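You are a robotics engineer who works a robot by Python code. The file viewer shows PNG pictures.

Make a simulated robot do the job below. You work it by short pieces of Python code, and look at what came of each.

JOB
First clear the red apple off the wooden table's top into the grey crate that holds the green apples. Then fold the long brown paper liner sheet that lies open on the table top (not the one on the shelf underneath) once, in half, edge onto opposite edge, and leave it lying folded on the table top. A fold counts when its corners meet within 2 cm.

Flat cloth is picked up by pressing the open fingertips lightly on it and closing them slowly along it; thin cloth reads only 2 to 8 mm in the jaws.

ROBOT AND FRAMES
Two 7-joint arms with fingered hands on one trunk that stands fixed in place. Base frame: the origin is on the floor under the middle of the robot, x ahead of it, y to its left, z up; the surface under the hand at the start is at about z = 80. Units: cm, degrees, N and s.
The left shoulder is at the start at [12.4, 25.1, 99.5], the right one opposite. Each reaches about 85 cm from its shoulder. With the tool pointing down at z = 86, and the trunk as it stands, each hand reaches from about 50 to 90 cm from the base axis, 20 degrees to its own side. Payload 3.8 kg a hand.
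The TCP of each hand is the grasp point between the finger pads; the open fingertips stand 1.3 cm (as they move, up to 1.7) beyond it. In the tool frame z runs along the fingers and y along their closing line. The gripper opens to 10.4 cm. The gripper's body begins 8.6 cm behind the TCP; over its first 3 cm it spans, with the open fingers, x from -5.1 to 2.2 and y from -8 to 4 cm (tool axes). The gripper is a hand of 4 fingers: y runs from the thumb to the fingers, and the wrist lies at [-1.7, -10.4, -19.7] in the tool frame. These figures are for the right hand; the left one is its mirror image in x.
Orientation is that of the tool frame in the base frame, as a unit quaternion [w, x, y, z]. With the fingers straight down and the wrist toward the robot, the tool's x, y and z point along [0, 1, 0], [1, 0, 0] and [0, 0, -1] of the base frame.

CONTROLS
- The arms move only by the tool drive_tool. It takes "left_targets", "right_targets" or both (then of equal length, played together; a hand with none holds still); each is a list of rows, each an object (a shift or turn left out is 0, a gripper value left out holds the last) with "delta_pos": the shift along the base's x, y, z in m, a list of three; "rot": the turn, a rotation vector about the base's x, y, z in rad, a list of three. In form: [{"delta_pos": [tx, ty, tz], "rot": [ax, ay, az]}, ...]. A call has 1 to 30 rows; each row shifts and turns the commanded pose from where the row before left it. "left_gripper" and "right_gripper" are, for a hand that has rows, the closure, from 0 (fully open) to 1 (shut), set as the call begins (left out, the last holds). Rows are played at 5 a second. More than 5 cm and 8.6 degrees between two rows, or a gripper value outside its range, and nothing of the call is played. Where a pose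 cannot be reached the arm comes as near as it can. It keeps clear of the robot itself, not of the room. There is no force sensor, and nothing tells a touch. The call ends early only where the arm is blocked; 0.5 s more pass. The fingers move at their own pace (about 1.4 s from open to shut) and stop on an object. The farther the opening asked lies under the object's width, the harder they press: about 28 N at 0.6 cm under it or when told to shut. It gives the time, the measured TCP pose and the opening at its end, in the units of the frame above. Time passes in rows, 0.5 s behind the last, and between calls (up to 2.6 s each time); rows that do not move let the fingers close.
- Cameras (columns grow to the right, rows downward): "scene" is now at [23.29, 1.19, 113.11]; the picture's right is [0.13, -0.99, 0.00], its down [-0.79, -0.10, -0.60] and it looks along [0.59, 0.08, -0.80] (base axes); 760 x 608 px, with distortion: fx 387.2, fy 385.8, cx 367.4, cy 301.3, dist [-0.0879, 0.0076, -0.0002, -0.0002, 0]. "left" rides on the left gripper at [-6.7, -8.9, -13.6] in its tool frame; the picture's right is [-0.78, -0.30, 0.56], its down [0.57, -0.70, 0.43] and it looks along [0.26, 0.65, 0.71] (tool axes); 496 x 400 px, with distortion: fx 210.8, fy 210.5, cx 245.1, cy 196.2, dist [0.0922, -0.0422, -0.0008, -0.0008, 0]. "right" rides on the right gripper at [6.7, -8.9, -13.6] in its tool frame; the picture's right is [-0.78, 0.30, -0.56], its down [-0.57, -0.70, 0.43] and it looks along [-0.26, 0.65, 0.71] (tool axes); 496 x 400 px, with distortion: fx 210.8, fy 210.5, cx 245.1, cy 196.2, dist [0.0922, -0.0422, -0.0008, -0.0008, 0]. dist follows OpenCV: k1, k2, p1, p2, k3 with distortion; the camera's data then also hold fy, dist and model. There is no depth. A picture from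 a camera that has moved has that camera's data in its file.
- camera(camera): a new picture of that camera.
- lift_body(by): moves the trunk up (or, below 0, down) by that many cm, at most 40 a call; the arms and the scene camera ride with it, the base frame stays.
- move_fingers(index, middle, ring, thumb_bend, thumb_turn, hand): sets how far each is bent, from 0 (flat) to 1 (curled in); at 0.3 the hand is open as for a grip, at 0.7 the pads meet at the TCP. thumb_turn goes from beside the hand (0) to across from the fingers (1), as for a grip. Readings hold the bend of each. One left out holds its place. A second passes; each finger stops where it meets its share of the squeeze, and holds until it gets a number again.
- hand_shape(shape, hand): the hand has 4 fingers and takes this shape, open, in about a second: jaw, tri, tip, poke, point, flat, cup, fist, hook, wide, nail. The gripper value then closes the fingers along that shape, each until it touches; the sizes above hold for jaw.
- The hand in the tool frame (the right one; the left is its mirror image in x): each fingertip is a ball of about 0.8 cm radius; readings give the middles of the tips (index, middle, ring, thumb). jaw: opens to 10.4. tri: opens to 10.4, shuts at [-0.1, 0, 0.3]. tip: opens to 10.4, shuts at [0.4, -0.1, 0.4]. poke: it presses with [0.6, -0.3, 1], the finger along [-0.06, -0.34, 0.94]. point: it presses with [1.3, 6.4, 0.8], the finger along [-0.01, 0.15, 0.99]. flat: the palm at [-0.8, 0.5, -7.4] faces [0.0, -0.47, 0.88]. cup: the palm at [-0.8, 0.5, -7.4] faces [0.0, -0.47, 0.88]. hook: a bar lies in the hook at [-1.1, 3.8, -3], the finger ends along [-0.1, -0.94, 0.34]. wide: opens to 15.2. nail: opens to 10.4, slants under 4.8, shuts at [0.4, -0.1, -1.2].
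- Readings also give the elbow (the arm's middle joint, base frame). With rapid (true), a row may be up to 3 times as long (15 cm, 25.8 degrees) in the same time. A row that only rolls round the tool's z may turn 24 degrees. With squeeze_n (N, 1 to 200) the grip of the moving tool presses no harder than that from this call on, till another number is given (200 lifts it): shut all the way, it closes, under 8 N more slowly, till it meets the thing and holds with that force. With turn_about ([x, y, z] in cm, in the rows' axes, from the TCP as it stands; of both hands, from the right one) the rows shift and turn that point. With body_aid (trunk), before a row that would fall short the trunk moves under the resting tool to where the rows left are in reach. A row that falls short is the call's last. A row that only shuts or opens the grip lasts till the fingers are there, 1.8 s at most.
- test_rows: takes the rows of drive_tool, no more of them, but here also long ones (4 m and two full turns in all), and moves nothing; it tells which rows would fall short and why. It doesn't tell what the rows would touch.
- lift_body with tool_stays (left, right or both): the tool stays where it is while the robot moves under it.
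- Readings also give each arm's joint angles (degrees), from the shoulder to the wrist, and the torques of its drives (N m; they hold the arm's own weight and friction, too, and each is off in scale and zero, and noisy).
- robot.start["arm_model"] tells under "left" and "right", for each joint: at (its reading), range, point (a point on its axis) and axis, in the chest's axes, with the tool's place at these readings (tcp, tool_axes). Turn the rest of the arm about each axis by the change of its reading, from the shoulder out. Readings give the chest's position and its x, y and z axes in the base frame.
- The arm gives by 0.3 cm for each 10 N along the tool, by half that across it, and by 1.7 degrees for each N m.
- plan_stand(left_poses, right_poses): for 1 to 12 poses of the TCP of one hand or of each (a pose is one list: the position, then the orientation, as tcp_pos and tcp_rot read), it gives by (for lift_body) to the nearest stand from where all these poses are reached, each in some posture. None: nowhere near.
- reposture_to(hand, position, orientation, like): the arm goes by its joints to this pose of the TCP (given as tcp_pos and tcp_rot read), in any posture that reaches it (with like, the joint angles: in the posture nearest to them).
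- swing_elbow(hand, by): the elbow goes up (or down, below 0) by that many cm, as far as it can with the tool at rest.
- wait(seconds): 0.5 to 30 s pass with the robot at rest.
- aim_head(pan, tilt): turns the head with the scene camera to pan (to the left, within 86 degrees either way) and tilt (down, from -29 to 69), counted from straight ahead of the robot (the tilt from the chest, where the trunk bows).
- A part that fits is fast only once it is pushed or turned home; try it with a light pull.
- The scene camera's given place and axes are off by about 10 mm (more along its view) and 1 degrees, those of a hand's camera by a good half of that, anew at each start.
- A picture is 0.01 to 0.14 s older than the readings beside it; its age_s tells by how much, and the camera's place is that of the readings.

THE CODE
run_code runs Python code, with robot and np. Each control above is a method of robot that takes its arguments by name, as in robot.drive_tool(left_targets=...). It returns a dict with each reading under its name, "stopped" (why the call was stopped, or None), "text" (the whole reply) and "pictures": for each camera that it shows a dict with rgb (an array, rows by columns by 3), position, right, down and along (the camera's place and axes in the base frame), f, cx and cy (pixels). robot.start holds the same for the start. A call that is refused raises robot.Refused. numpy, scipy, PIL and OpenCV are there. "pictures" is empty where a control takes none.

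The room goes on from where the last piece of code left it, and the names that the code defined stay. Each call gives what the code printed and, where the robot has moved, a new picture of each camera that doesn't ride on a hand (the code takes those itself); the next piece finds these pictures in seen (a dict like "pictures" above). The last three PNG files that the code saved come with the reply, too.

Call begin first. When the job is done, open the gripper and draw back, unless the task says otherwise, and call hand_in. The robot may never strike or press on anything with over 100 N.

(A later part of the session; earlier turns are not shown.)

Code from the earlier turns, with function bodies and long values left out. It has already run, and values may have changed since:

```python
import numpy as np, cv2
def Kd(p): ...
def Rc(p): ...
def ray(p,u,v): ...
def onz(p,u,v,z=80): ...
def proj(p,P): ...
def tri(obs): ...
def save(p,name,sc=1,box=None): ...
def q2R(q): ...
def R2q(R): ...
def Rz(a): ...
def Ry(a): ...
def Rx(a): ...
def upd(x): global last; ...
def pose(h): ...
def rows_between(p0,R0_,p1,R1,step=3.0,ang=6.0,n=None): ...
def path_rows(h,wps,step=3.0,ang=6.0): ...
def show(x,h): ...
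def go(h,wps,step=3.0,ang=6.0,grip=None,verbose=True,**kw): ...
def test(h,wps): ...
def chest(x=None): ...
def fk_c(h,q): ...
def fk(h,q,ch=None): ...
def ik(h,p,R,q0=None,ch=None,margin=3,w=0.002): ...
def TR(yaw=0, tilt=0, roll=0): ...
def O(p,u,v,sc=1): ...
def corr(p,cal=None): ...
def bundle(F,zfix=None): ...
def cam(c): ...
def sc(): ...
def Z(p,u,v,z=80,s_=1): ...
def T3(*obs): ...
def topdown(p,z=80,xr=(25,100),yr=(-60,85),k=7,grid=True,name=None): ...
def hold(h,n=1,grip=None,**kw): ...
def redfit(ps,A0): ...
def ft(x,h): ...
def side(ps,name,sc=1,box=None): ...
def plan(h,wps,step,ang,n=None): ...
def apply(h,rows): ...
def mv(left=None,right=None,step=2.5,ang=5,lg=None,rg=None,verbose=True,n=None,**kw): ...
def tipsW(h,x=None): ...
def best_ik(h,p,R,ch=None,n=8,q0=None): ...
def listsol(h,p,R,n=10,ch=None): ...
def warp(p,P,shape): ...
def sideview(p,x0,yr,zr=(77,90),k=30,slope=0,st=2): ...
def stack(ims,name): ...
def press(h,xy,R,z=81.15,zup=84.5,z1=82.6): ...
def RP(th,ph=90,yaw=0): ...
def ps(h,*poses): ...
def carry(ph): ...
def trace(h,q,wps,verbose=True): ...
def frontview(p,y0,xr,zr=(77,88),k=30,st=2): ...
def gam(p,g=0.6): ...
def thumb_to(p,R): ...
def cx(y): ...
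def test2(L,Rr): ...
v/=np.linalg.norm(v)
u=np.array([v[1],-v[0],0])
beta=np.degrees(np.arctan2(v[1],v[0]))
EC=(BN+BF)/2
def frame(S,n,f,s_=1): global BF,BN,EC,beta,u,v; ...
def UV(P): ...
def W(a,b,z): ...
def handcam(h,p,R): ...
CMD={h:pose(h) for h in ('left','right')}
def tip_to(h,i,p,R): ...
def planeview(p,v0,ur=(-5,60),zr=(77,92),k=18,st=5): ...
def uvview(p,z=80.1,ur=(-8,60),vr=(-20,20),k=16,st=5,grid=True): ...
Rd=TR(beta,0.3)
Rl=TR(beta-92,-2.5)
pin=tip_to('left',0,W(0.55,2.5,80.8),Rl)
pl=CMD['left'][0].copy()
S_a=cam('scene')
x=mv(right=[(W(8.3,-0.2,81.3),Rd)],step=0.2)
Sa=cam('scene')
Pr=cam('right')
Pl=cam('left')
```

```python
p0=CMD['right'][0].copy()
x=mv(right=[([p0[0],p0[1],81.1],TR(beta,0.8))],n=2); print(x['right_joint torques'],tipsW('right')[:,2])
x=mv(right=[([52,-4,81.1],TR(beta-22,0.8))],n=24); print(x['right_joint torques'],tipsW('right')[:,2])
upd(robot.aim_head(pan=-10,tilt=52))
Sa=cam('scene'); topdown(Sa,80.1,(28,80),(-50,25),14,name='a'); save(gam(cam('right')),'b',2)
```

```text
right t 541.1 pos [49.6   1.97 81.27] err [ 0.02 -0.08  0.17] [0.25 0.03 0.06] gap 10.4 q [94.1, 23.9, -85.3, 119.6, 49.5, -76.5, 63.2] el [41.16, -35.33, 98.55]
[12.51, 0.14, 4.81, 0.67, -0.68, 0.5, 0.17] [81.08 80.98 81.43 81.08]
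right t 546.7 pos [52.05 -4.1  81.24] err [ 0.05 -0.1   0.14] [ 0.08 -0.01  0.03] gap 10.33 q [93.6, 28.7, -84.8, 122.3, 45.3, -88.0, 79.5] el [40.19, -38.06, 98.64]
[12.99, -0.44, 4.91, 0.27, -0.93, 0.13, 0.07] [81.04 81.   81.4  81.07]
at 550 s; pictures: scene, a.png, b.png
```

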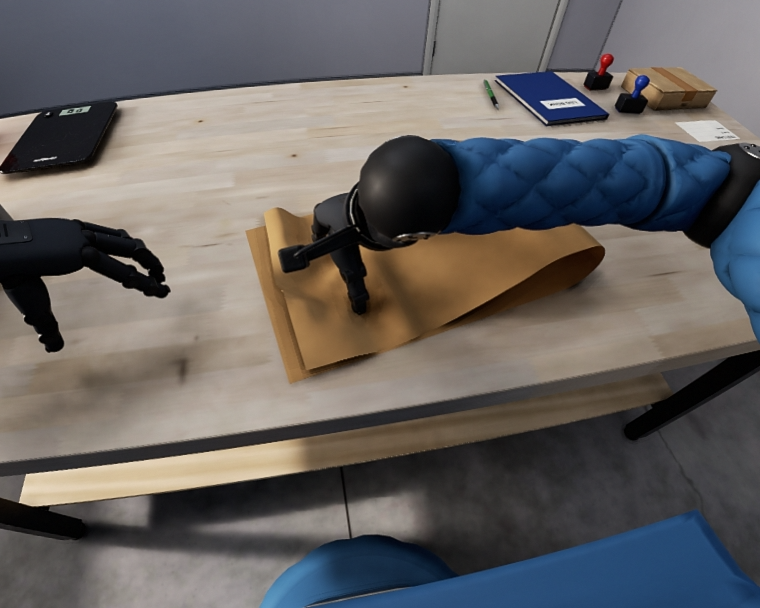

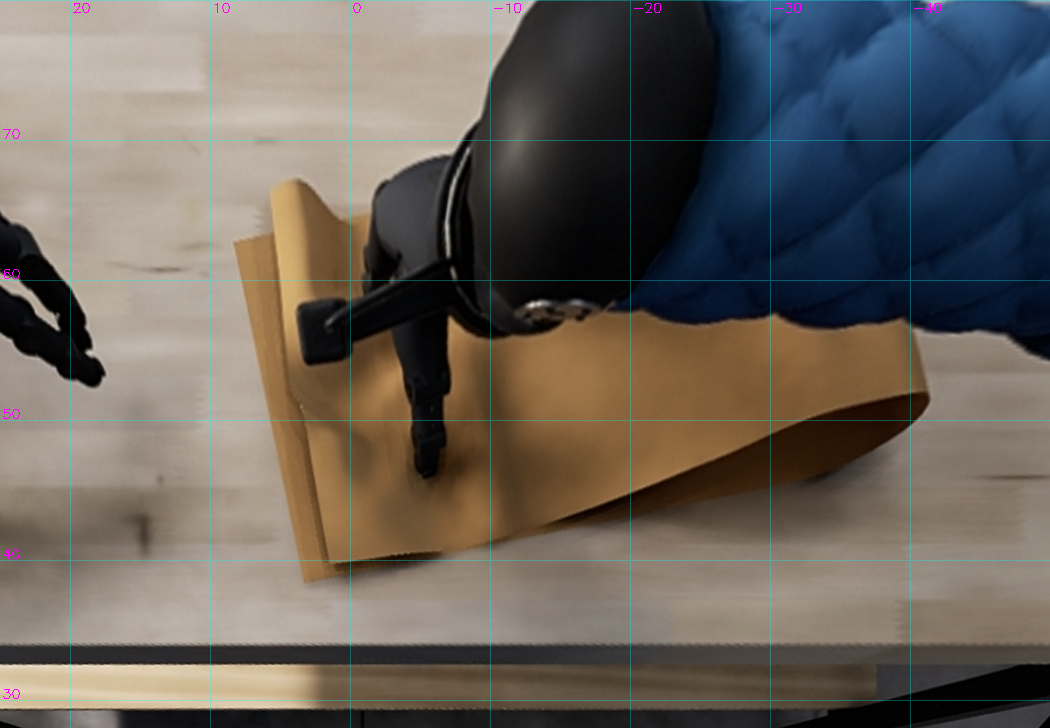

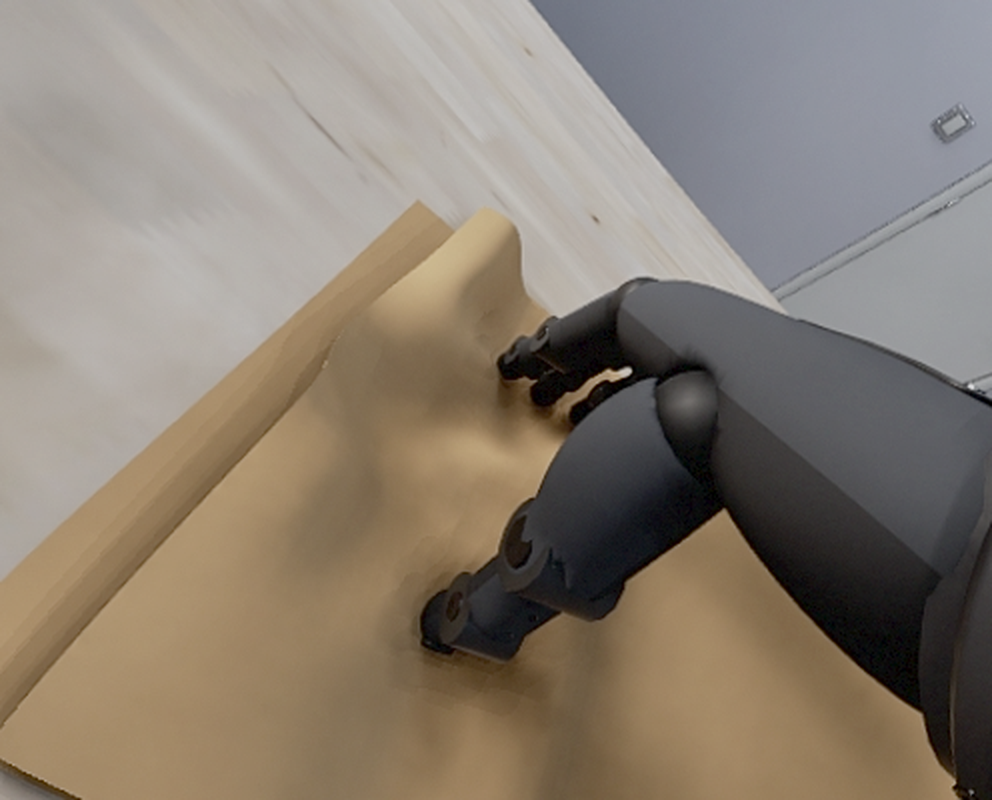

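```python
frame(Sa,(290,383),(246,231))
Pr=cam('right')
for nm,a,b in (('far top',O(Sa,265,210),O(Pr,476,210,2)),('near top',O(Sa,307,369),O(Pr,-12,757,2))):
    c,res=T3(a,b); print(nm,UV(c),res)
print('right tips',UV(tipsW('right')))
x=mv(left=[([52,20,90],TR(-80,15))],step=2)
x=upd(robot.move_fingers(hand='left',thumb_turn=0.0,thumb_bend=0.3,index=0.2,middle=0.2,ring=0.2)); x=upd(robot.wait(seconds=4)); ft(x,'left')
Rl=TR(beta-92,20)
pin=tip_to('left',1,W(0.5,3,80.85),Rl)
print('tips at pin',UV(np.array(x['left_fingertips'])@Rl.T+pin),'wrist',pin+Rl@[1.7,-10.4,-19.7],'cam',pin+Rl@[-6.7,-8.9,-13.6])
test2([(pin+[0,3,3],Rl),(pin,Rl),(pin,Rl)],[(None,None),(None,None),(CMD['right'][0]-2.5*u,None)])
```

```text
BN [38.5   3.25 80.1 ] BF [62.67  8.17 80.1 ] width 24.66 beta 11.5 EC [50.58  5.71 80.1 ]
far top [[ 3.09 14.22 81.26]] [0.3 0.3]
near top [[  2.09 -12.07  81.4 ]] [0.01 0.01]
right tips [[ 8.62  5.32 81.06]
 [10.88  5.51 80.94]
 [13.26  5.55 81.42]
 [ 9.99 -6.48 80.98]]
left t 554.6 pos [51.98 20.13 89.93] err [-0.02  0.13 -0.07] [ 0.01 -0.08 -0.04] gap 9.89 q [119.7, 65.0, -104.7, 108.3, 135.4, -49.7, -53.4] el [26.59, 53.41, 107.53]
   tips [[-1.23, 5.94, 0.21], [1.13, 7.68, -0.04], [3.59, 7.36, -0.52], [-10.9, -3.12, -7.99]] bend [0.29, 0.2, 0.2, 0.0, 0.0] gap 14.15
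tips at pin [[ -1.13   0.7   80.02]
 [  0.5    3.    80.85]
 [  0.12   5.47  81.19]
 [-12.78  -8.57  84.63]] wrist [50.27 29.3  93.14] cam [42.57 24.47 87.92]
['every row is in reach', 'left fingertips at the last pose, as now bent (base frame): [[51.1, 7.0, 80.0], [53.6, 5.8, 80.7], [56.0, 6.7, 81.1], [39.7, 16.7, 84.6]]', 'right fingertips at the last pose, as now bent (base frame): [[57.0, 0.8, 81.0], [57.6, -1.5, 80.9], [58.1, -3.8, 81.3], [46.0, -2.7, 80.9]]']
at 561 s; pictures: scene
```

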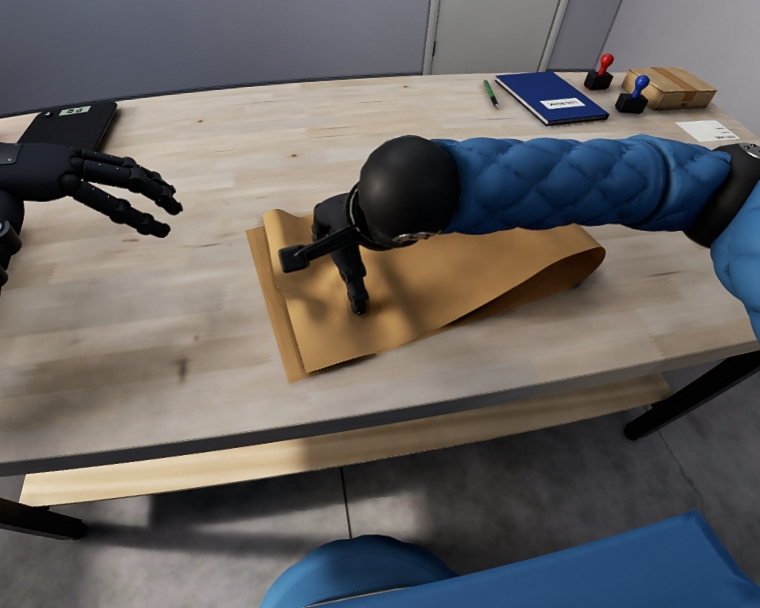

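```python
x=upd(robot.move_fingers(hand='left',index=0.1)); x=upd(robot.wait(seconds=2.5)); ft(x,'left')
pin=tip_to('left',1,W(0.45,1.5,80.85),Rl)
print('tips at pin',UV(np.array(x['left_fingertips'])@Rl.T+pin))
x=mv(left=[(pin-2*u+[0,0,3],Rl),(pin+[0,0,0.9],Rl)],step=1.5,ang=5); print(x['left_joint torques'],UV(tipsW('left')))
Sa=cam('scene'); stack([uvview(gam(Sa),k=25,ur=(-12,25))],'a')
```

```text
tips [[-1.23, 5.94, 0.21], [1.13, 7.68, -0.04], [3.59, 7.36, -0.52], [-10.9, -3.12, -7.99]] bend [0.28, 0.2, 0.2, 0.0, 0.0] gap 14.19
tips at pin [[ -1.18  -0.8   80.02]
 [  0.45   1.5   80.85]
 [  0.07   3.97  81.19]
 [-12.83 -10.07  84.63]]
left t 570.2 pos [49.85 12.52 78.94] err [ 0.01  0.03 -0.15] [0.12 0.17 0.03] gap 14.19 q [105.8, 58.4, -109.7, 113.9, 132.0, -27.1, -59.0] el [29.99, 51.35, 102.81]
[11.34, 0.57, 7.75, 1.0, 0.56, 0.61, 0.08] [[ -1.01  -0.76  80.81]
 [  0.43   1.53  81.58]
 [  0.05   4.    81.92]
 [-12.84 -10.04  85.42]]
at 571 s; pictures: scene, a.png
```

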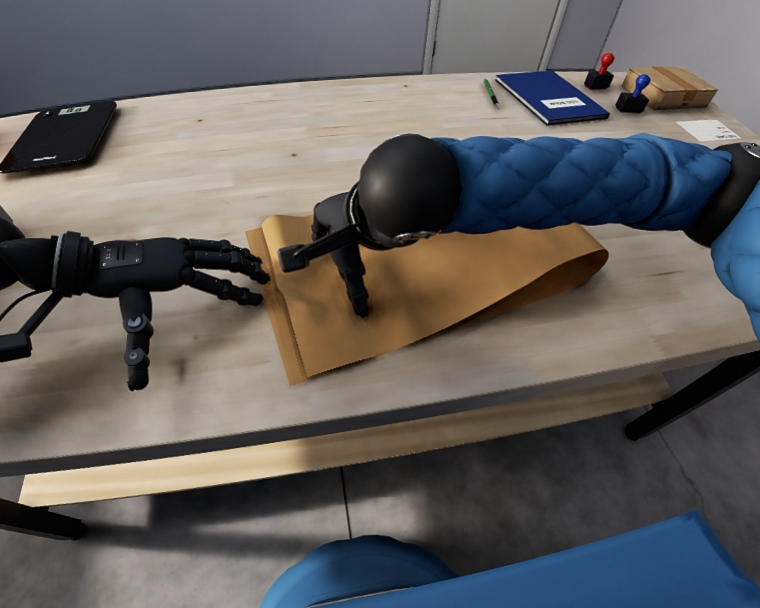

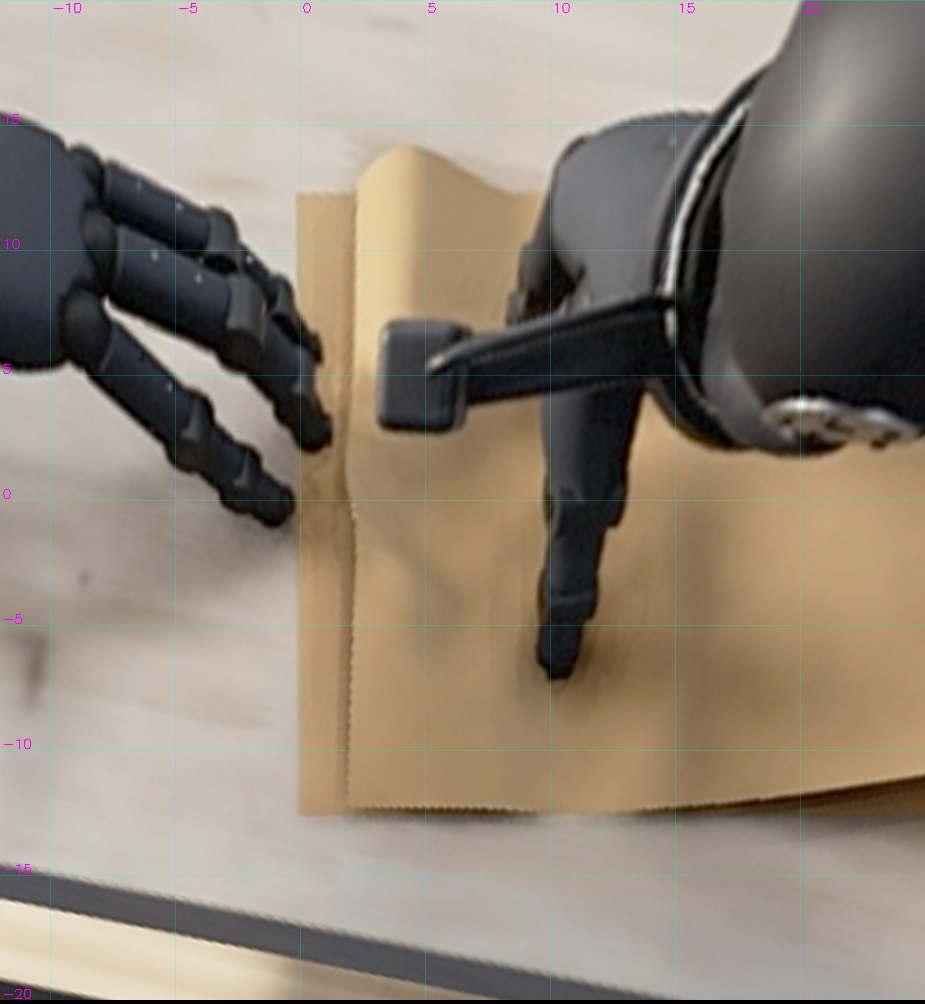

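```python
pl=CMD['left'][0].copy()
x=mv(left=[(pl+[0,0.5,2.5],None)],step=1,verbose=False)
x=upd(robot.move_fingers(hand='left',middle=0.3,ring=0.3)); x=upd(robot.wait(seconds=2)); ft(x,'left')
Rl=TR(beta-90,25)
pin=tip_to('left',1,W(0.4,1.5,80.85),Rl)
print('tips at pin',UV(np.array(x['left_fingertips'])@Rl.T+pin),'wrist',pin+Rl@[1.7,-10.4,-19.7],'cam',pin+Rl@[-6.7,-8.9,-13.6])
print('right',UV(tipsW('right')),x['right_joint torques'])
x=mv(left=[(pin-1*u+[0,0,2.5],Rl),(pin+[0,0,0.9],Rl)],step=1.2,ang=5); print(x['left_joint torques'],UV(tipsW('left')))
Sa=cam('scene'); stack([uvview(gam(Sa),k=25,ur=(-12,25))],'a')
```

```text
tips [[-1.2, 6.14, 0.23], [1.2, 6.09, 0.38], [3.5, 5.99, 0.08], [-10.9, -3.12, -7.99]] bend [0.28, 0.3, 0.3, 0.0, 0.0] gap 14.2
tips at pin [[  0.38  -0.9   81.01]
 [  0.4    1.5   80.85]
 [  0.18   3.8   81.08]
 [-11.48 -10.6   84.54]] wrist [47.95 28.68 92.08] cam [40.51 23.15 87.19]
right [[ 8.74  5.33 81.06]
 [11.    5.52 80.94]
 [13.38  5.55 81.42]
 [10.03 -6.42 81.1 ]] [12.97, -0.16, 4.69, 0.29, -0.93, 0.24, 0.14]
left t 577.3 pos [49.62 11.02 79.41] err [-0.21  0.08 -0.11] [-0.18 -0.16  0.06] gap 14.2 q [101.0, 59.1, -106.1, 115.3, 135.3, -22.5, -62.9] el [29.87, 51.15, 101.61]
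[11.03, 0.14, 7.19, 0.4, 0.48, 0.55, 0.07] [[  0.26  -1.09  81.81]
 [  0.28   1.31  81.66]
 [  0.05   3.61  81.9 ]
 [-11.61 -10.81  85.29]]
at 578 s; pictures: scene, a.png
```

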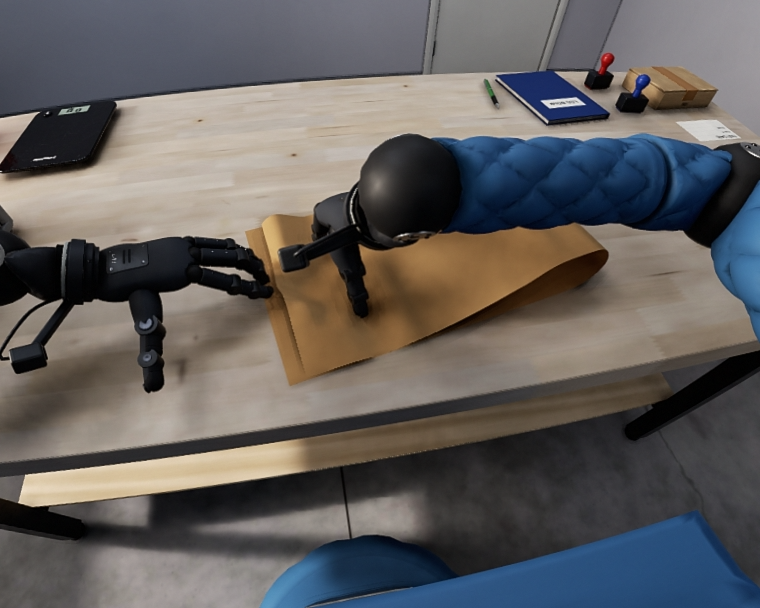

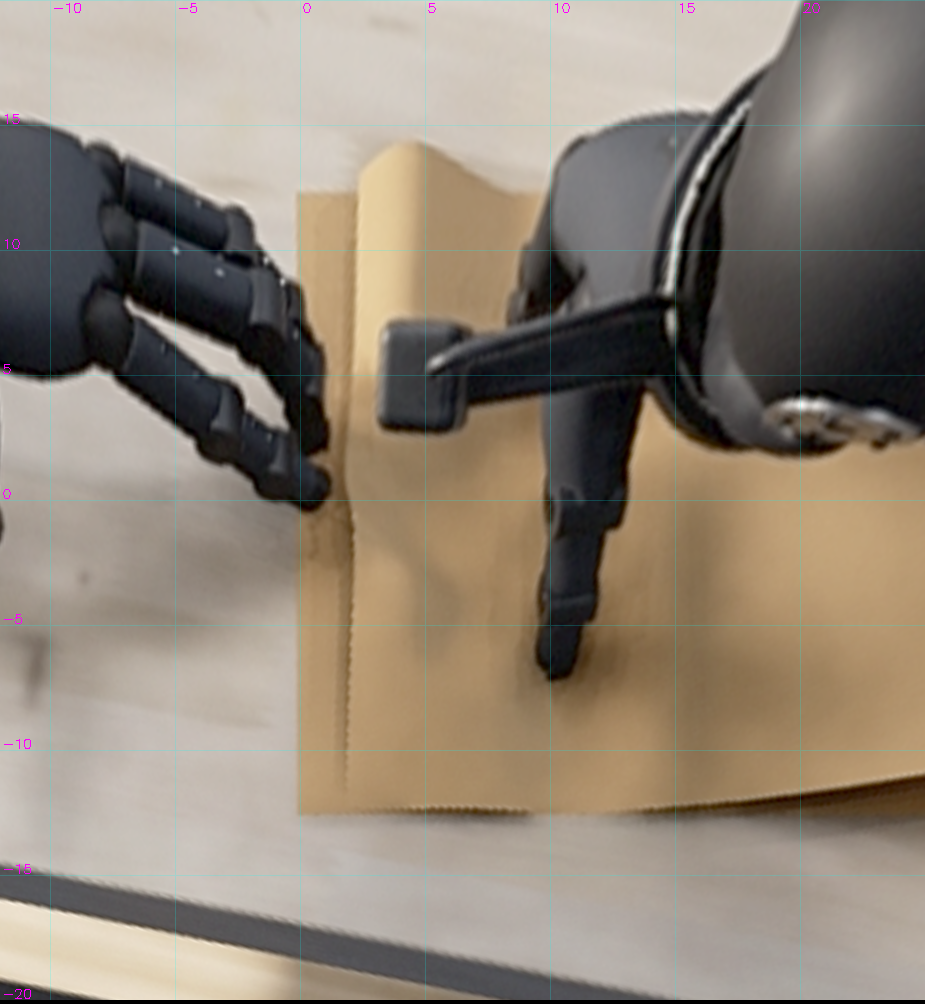

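```python
x=mv(left=[(pin+[0,0,-0.1],Rl)],step=0.3); print(x['left_joint torques'],UV(tipsW('left')))
p0=CMD['right'][0].copy(); p1=p0-1.9*u; p1[2]=81.22
x=mv(right=[([p0[0],p0[1],81.22],None),(p1,None)],step=0.25); print(x['right_joint torques'],UV(tipsW('right')))
Sa=cam('scene'); stack([uvview(gam(Sa),k=25,ur=(-12,25))],'a'); save(gam(cam('right')),'b',2)
```

```text
left t 581.3 pos [49.8  10.95 78.52] err [-0.03  0.01 -0.  ] [-0.18 -0.16  0.06] gap 14.2 q [99.1, 58.8, -105.4, 114.6, 135.3, -22.2, -64.1] el [29.82, 51.07, 101.25]
[10.53, 0.71, 7.19, 0.55, 0.56, 0.41, 0.07] [[  0.3   -1.03  80.94]
 [  0.38   1.48  80.77]
 [  0.16   3.78  81.01]
 [-11.51 -10.64  84.4 ]]
right t 583.9 pos [51.65 -2.18 81.42] err [ 0.03 -0.04  0.2 ] [ 0.17 -0.08  0.03] gap 9.7 q [93.8, 25.0, -84.6, 121.1, 45.1, -90.0, 81.0] el [40.81, -36.16, 98.47]
[12.77, -0.32, 4.79, 0.68, -0.93, 0.32, 0.13] [[ 6.7   5.32 81.23]
 [ 8.96  5.51 81.11]
 [11.34  5.54 81.59]
 [ 7.97 -6.44 81.27]]
at 584 s; pictures: scene, a.png, b.png
```

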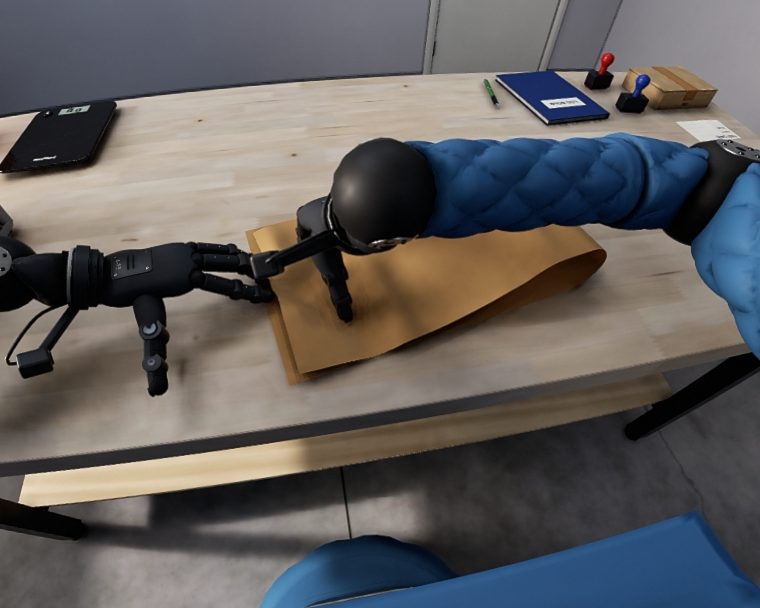

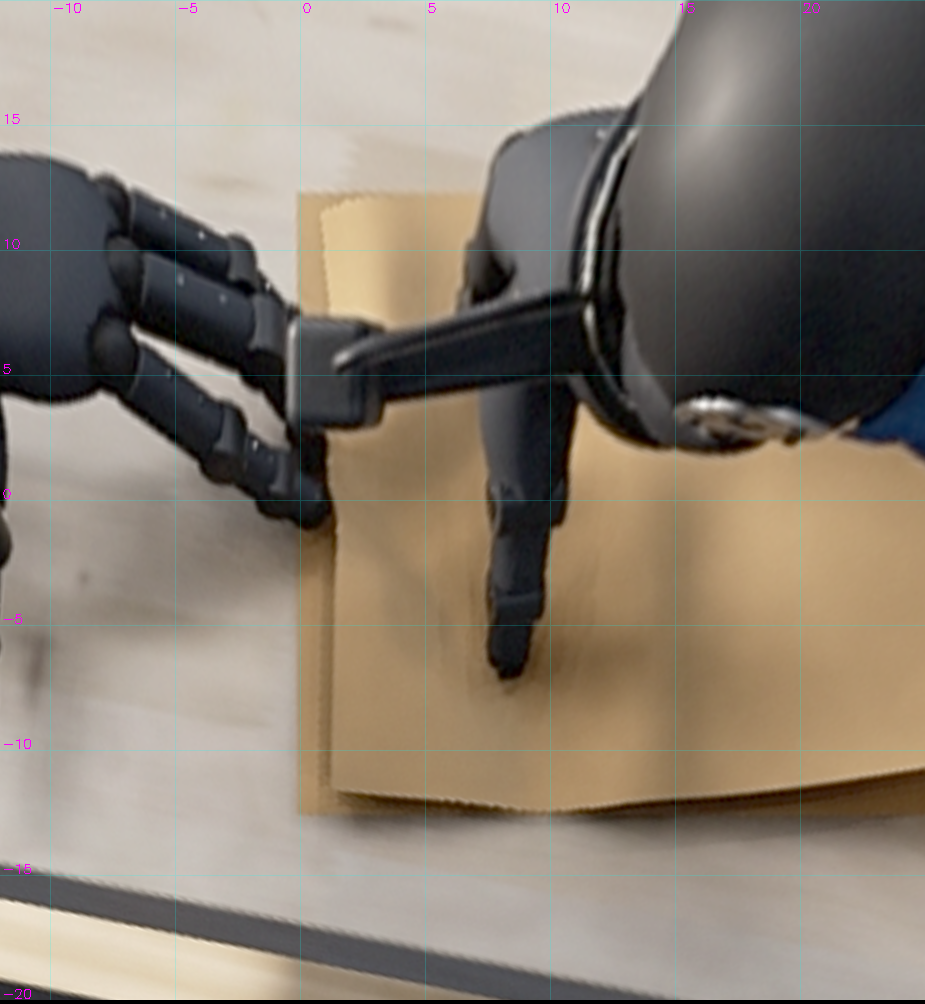

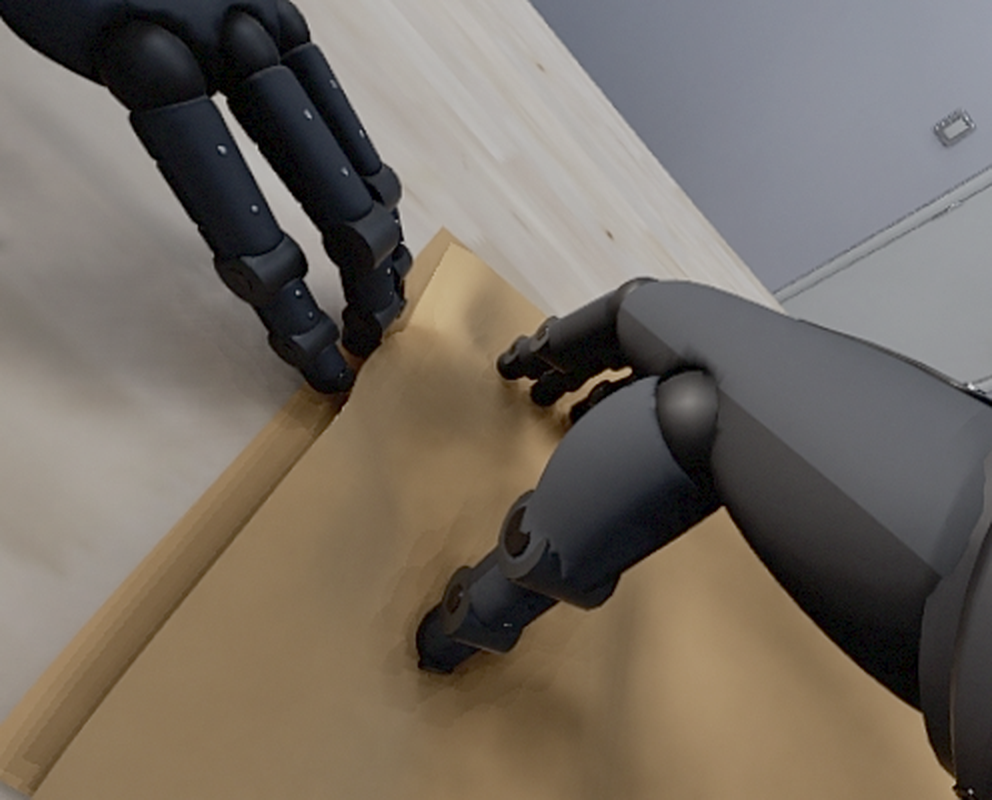

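```python
p0=CMD['right'][0].copy()
x=mv(right=[([p0[0],p0[1],81.0],None)],step=0.25); print(x['right_joint torques'],UV(tipsW('right')))
pl=CMD['left'][0].copy()
pin3=tip_to('left',1,W(3.6,-1,80.95),Rl)
test2([(pl-0.3*u+[0,0,0.5],None),(pl-1.2*u+[0,0,1],None),(pl-1.2*u+[0,0,3],None),(pin3+[0,0,3],None),(pin3,None)],[(None,None)]*5)
x=mv(left=[(pl+[0,0,0.35],None),(pl-1.0*u+[0,0,0.8],None),(pl-1.0*u+[0,0,3],None)],step=0.6)
S_a=cam('scene')
x=mv(left=[(pin3+[0,0,3],None),(pin3+[0,0,0.8],None)],step=0.8,verbose=False)
x=mv(left=[(pin3+[0,0,-0.2],None)],step=0.25); print(x['left_joint torques'],UV(tipsW('left')))
Sa=cam('scene'); side([uvview(gam(S_a),k=25,ur=(-8,15)),uvview(gam(Sa),k=25,ur=(-8,15))],'a'); save(gam(cam('right')),'b',2)
```

```text
right t 584.9 pos [51.5  -2.31 81.12] err [-0.12 -0.17  0.12] [ 0.18 -0.24  0.1 ] gap 10.44 q [93.6, 25.1, -84.7, 121.2, 44.8, -89.9, 81.1] el [40.78, -36.22, 98.49]
[11.97, -0.03, 4.2, 0.55, -0.61, 0.25, 0.1] [[ 6.79  5.14 80.94]
 [ 9.05  5.33 80.83]
 [11.43  5.37 81.3 ]
 [ 8.11 -6.83 81.  ]]
['every row is in reach', 'left fingertips at the last pose, as now bent (base frame): [[47.8, 1.6, 81.0], [50.2, 2.1, 80.8], [52.5, 2.8, 81.2], [36.2, 11.5, 84.6]]', 'right fingertips at the last pose, as now bent (base frame): [[57.1, 0.2, 80.9], [57.7, -2.1, 80.8], [58.2, -4.4, 81.2], [45.7, -3.5, 80.9]]']
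left t 587.5 pos [49.6  12.   81.45] err [-0.03  0.08 -0.07] [-0.06 -0.26  0.09] gap 14.21 q [104.1, 61.2, -106.3, 116.5, 136.1, -24.7, -61.7] el [28.63, 51.93, 102.64]
left t 592.7 pos [48.1   7.43 78.59] err [0.09 0.12 0.07] [-0.17 -0.3  -0.03] gap 14.24 q [104.0, 54.2, -112.5, 118.8, 129.5, -13.6, -55.6] el [31.94, 49.74, 102.53]
[10.51, 0.47, 6.8, 1.16, 0.38, 0.45, 0.12] [[  3.57  -3.42  81.2 ]
 [  3.49  -0.9   80.85]
 [  3.27   1.4   81.09]
 [ -8.41 -13.01  84.44]]
at 595 s; pictures: scene, a.png, b.png
```

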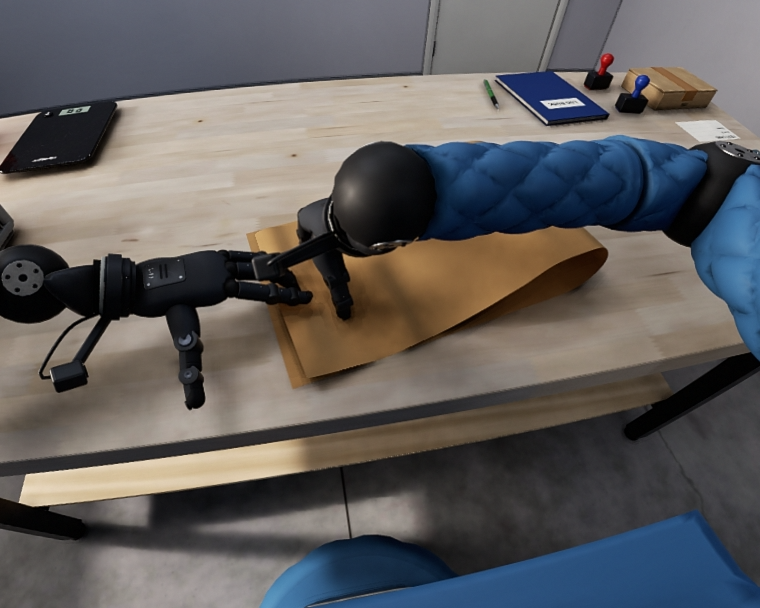

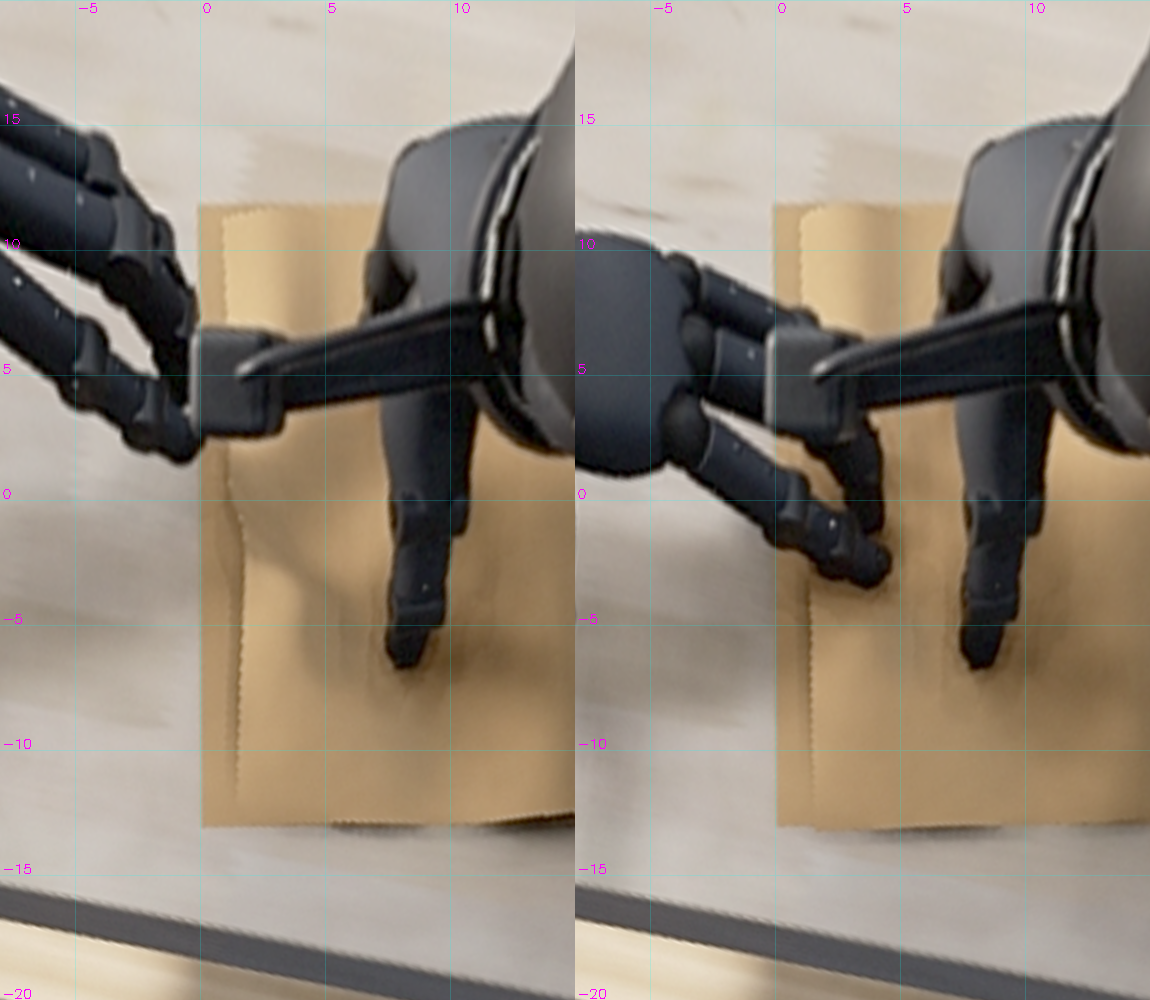

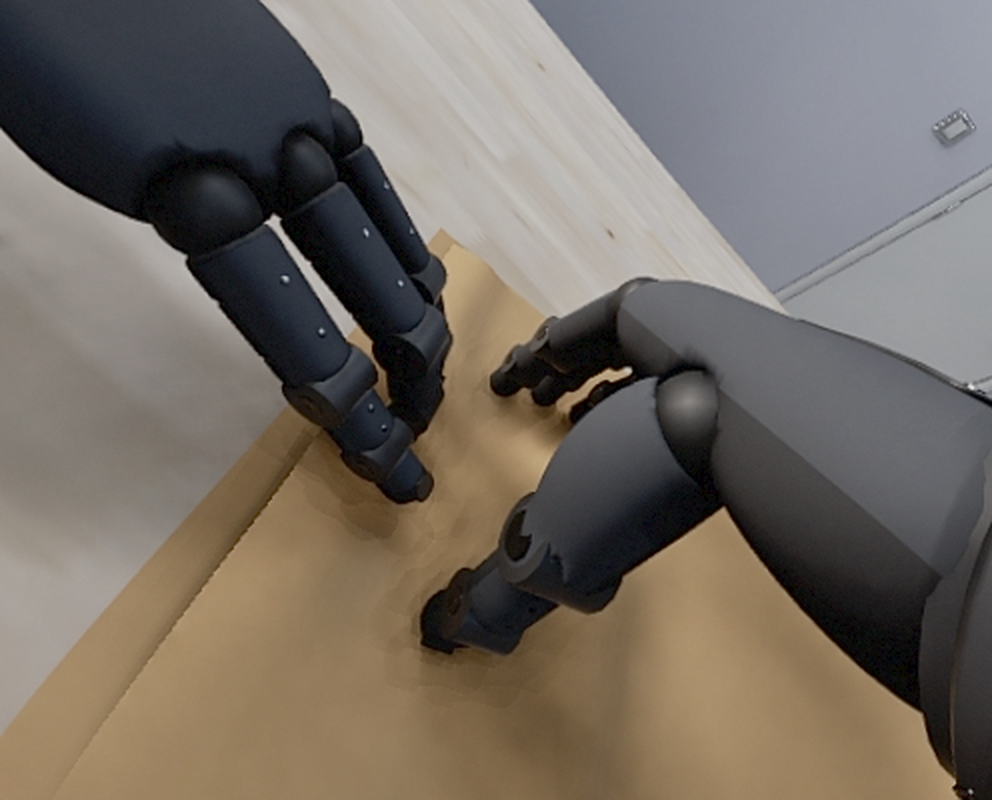

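```python
x=mv(left=[(pin3+[0,0,-0.35],None)],step=0.25); print(x['left_joint torques'],UV(tipsW('left')))
p0=CMD['right'][0].copy()
x=mv(right=[(p0+[0,0,1],None),(p0+2*u+[0,0,5],None)],step=0.7,verbose=False)
x=mv(right=[(W(16,0,94),None),(W(33,-3,99),TR(beta,10))],step=2.5,rg=0); ft(x,'right')
upd(robot.aim_head(pan=-20,tilt=50))
Sa=cam('scene'); frame_old=(EC.copy(),u.copy(),v.copy())
stack([planeview(gam(Sa),-12.9,zr=(77,92)),uvview(gam(Sa),k=18,ur=(-5,60))],'a'); save(gam(cam('right')),'b',2)
```

```text
left t 597.6 pos [47.92  7.35 78.42] err [-0.09  0.04  0.05] [-0.38 -0.43 -0.01] gap 14.63 q [103.5, 54.2, -112.2, 118.8, 129.5, -13.5, -55.9] el [31.66, 49.7, 102.33]
[10.18, 0.27, 6.28, 0.87, 0.41, 0.2, 0.01] [[  4.41  -3.74  82.15]
 [  3.5   -1.22  80.67]
 [  3.31   1.2   80.94]
 [ -8.39 -13.22  84.23]]
right t 603.6 pos [ 54.17 -27.35  99.08] err [-0.05 -0.12  0.08] [ 0.15 -0.09 -0.08] gap 9.64 q [103.2, 68.7, -62.0, 126.3, 72.4, -79.0, 45.9] el [24.95, -53.9, 104.99]
   tips [[1.11, 5.84, 0.3], [-1.18, 6.02, 0.41], [-3.49, 6.01, -0.08], [0.04, -6.04, 0.09]] bend [0.3, 0.3, 0.3, 0.36, 0.98] gap 9.64
at 608 s; pictures: scene, a.png, b.png
```

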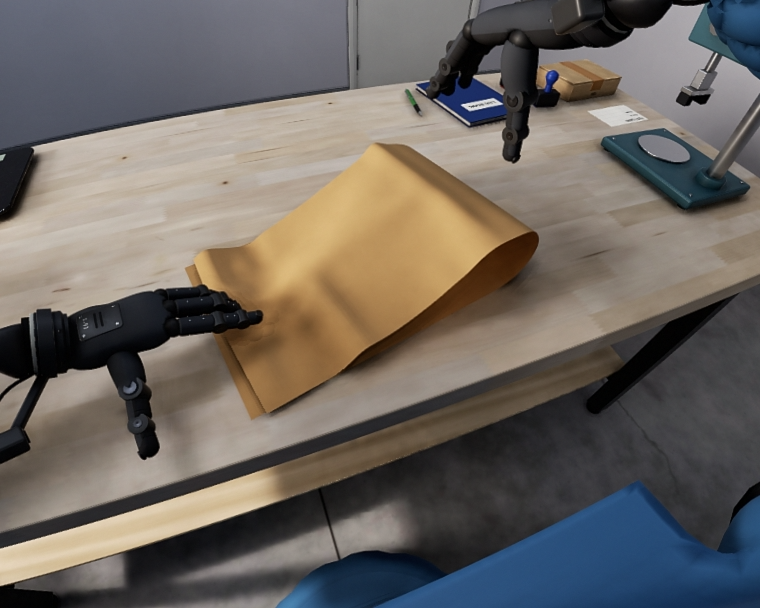

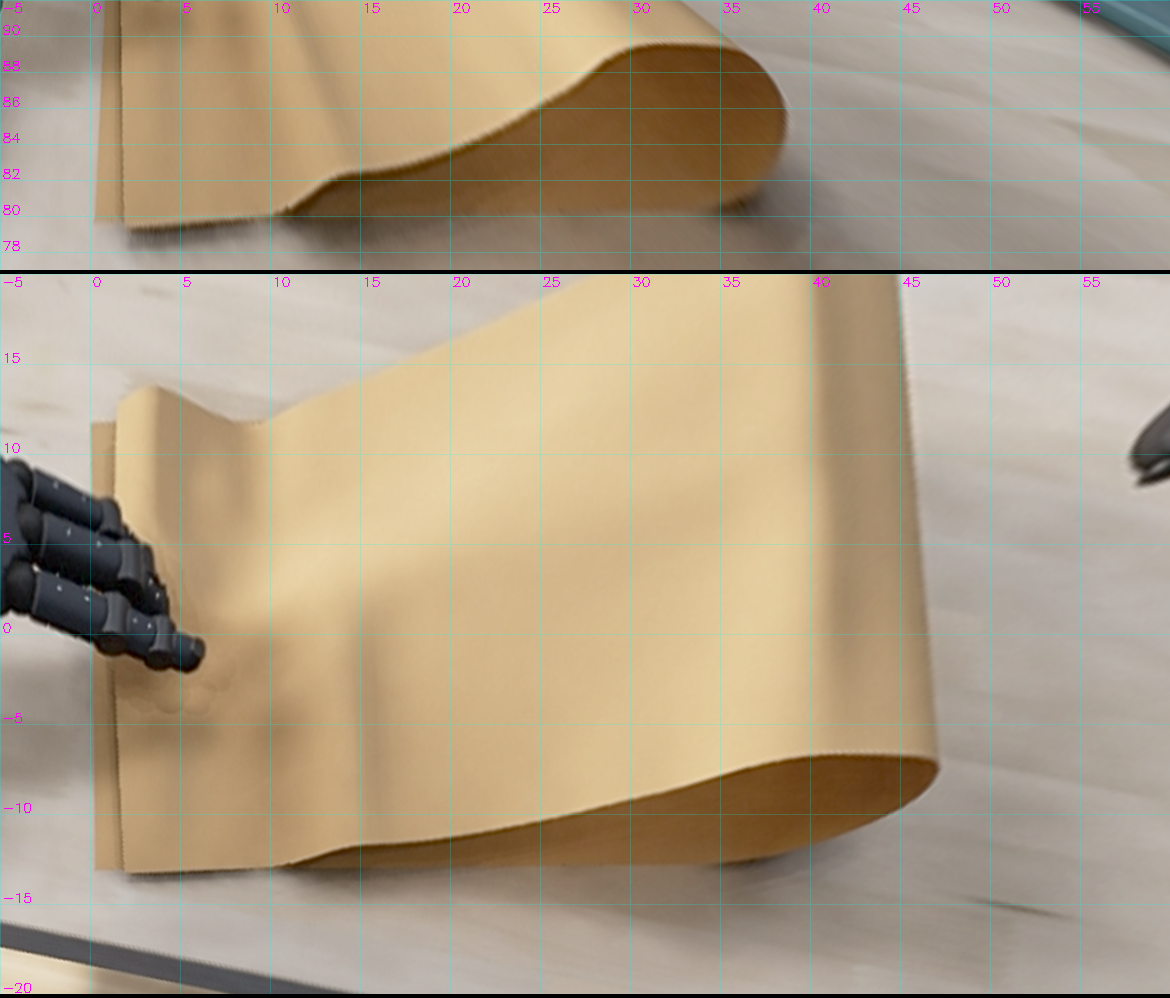

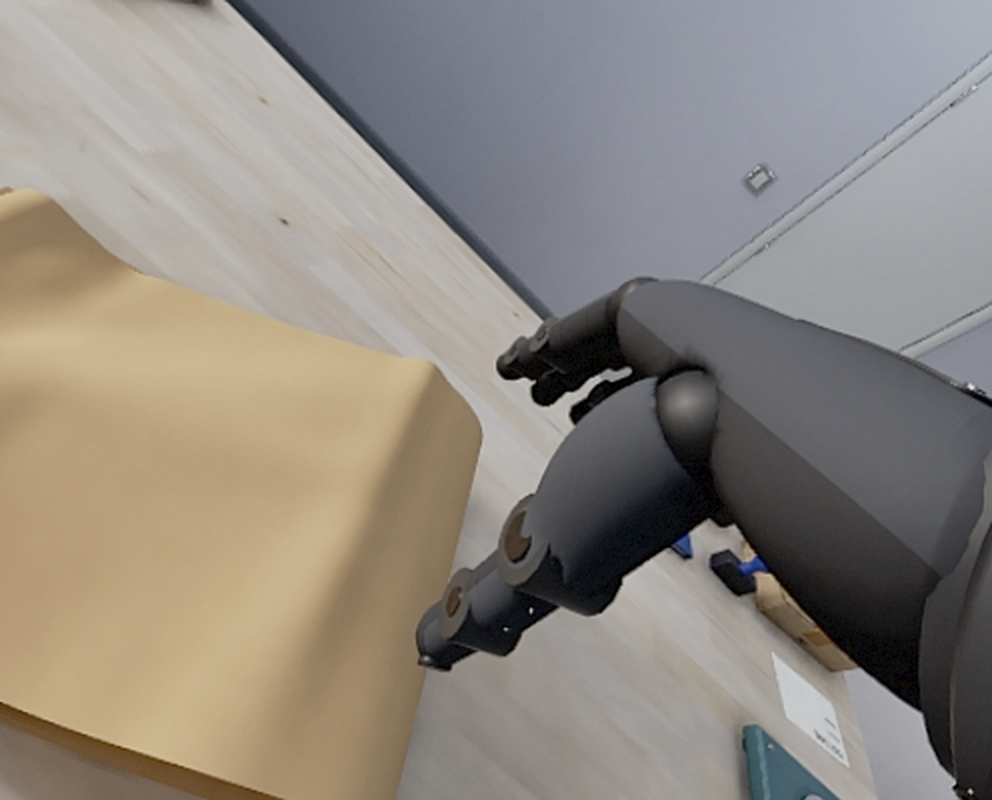

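```python
Rd=TR(beta,0.8)
x=mv(right=[(W(31,-0.3,92),Rd)],step=2)
x=mv(right=[(W(31,-0.3,88),Rd)],step=0.6); print(UV(tipsW('right')))
S_a=cam('scene')
pl=CMD['left'][0].copy()
x=mv(left=[(pl+[0,0,1.2],None),(pl+[0,0,3],None)],step=0.3); x=upd(robot.wait(seconds=1))
Sa=cam('scene'); stack([uvview(gam(S_a),k=14,ur=(-5,60)),uvview(gam(Sa),k=14,ur=(-5,60))],'a')
```

```text
right t 611.0 pos [ 56.48 -24.76  92.  ] err [ 0.01 -0.03 -0.  ] [ 0.19 -0.24 -0.14] gap 9.64 q [99.0, 60.6, -68.7, 120.2, 68.6, -79.8, 47.2] el [29.06, -51.7, 103.04]
right t 613.2 pos [ 56.45 -24.93  88.15] err [-0.02 -0.2   0.15] [ 0.19 -0.24 -0.14] gap 9.64 q [93.9, 61.9, -70.4, 121.7, 63.7, -75.7, 48.5] el [28.22, -52.15, 101.35]
[[30.1   5.49 87.96]
 [32.39  5.67 87.85]
 [34.7   5.64 88.33]
 [31.14 -6.39 87.95]]
left t 616.8 pos [48.07  7.31 81.43] err [ 0.06 -0.    0.06] [-0.07 -0.15  0.06] gap 14.92 q [108.9, 54.7, -113.1, 120.5, 128.6, -15.0, -50.7] el [31.57, 49.82, 104.08]
at 619 s; pictures: scene, a.png
```

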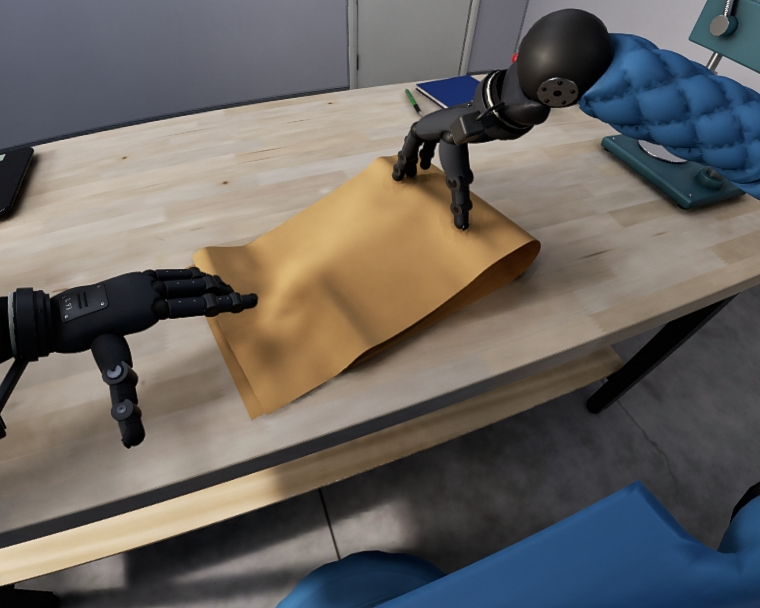

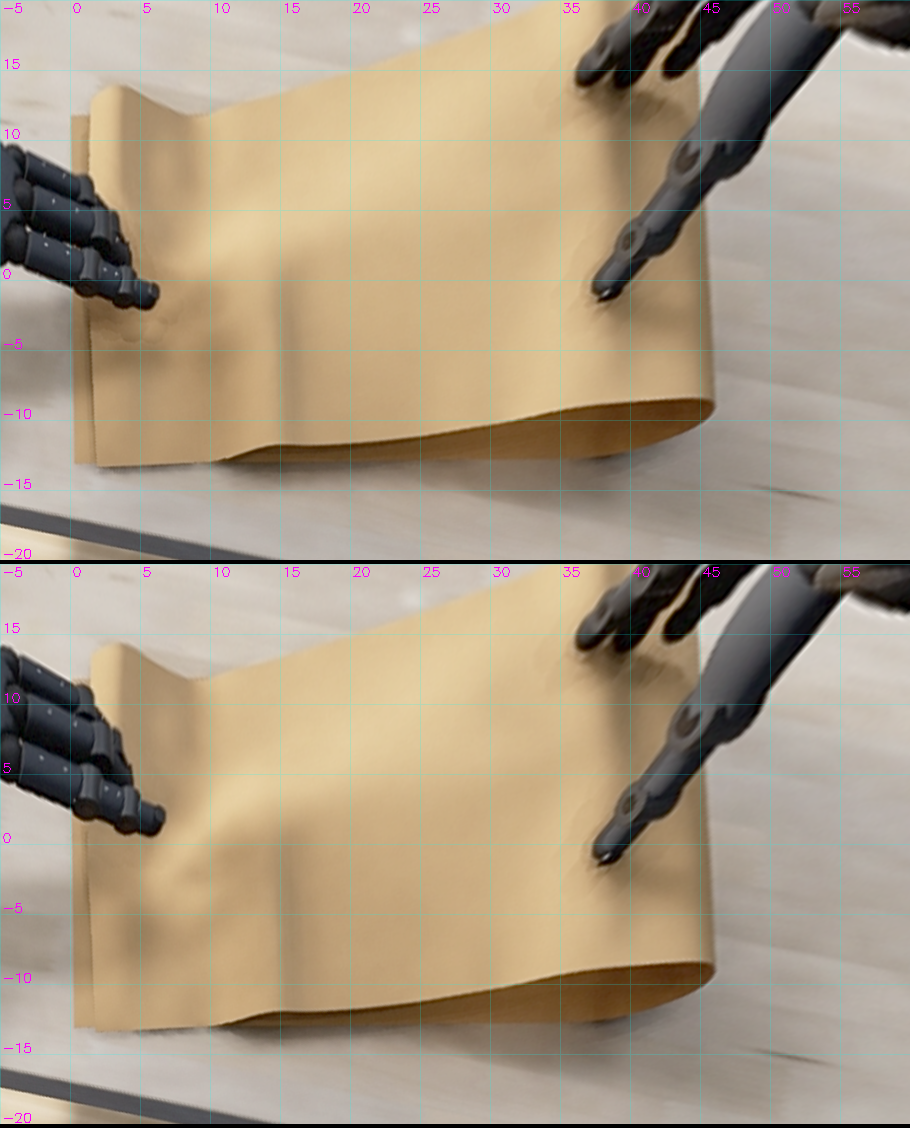

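```python
x=mv(left=[(W(-10,2,88),TR(-70,12))],step=2)
x=upd(robot.hand_shape(shape='jaw',hand='left')); x=upd(robot.wait(seconds=3)); ft(x,'left')
ims=[uvview(gam(cam('scene')),k=25,ur=(-4,8),vr=(-16,17))]
for z in (86.5,85,83.8):
    x=mv(right=[(W(31,-0.3,z),Rd)],step=0.4,verbose=False)
    Sa=cam('scene'); ims.append(uvview(gam(Sa),k=25,ur=(-4,8),vr=(-16,17)))
side(ims,'a'); save(gam(cam('left')),'b',2)
```

```text
left t 622.9 pos [50.5  15.96 87.88] err [-0.05  0.05 -0.12] [-0.02  0.03  0.15] gap 14.91 q [135.4, 59.7, -125.2, 119.5, 124.3, -30.7, -31.9] el [27.27, 51.74, 111.63]
   tips [[-1.2, 5.74, 0.32], [1.11, 5.9, 0.41], [3.39, 6.05, 0.16], [0.01, -6.0, 0.0]] bend [0.31, 0.3, 0.3, 0.3, 0.97] gap 10.29
at 636 s; pictures: scene, a.png, b.png
```

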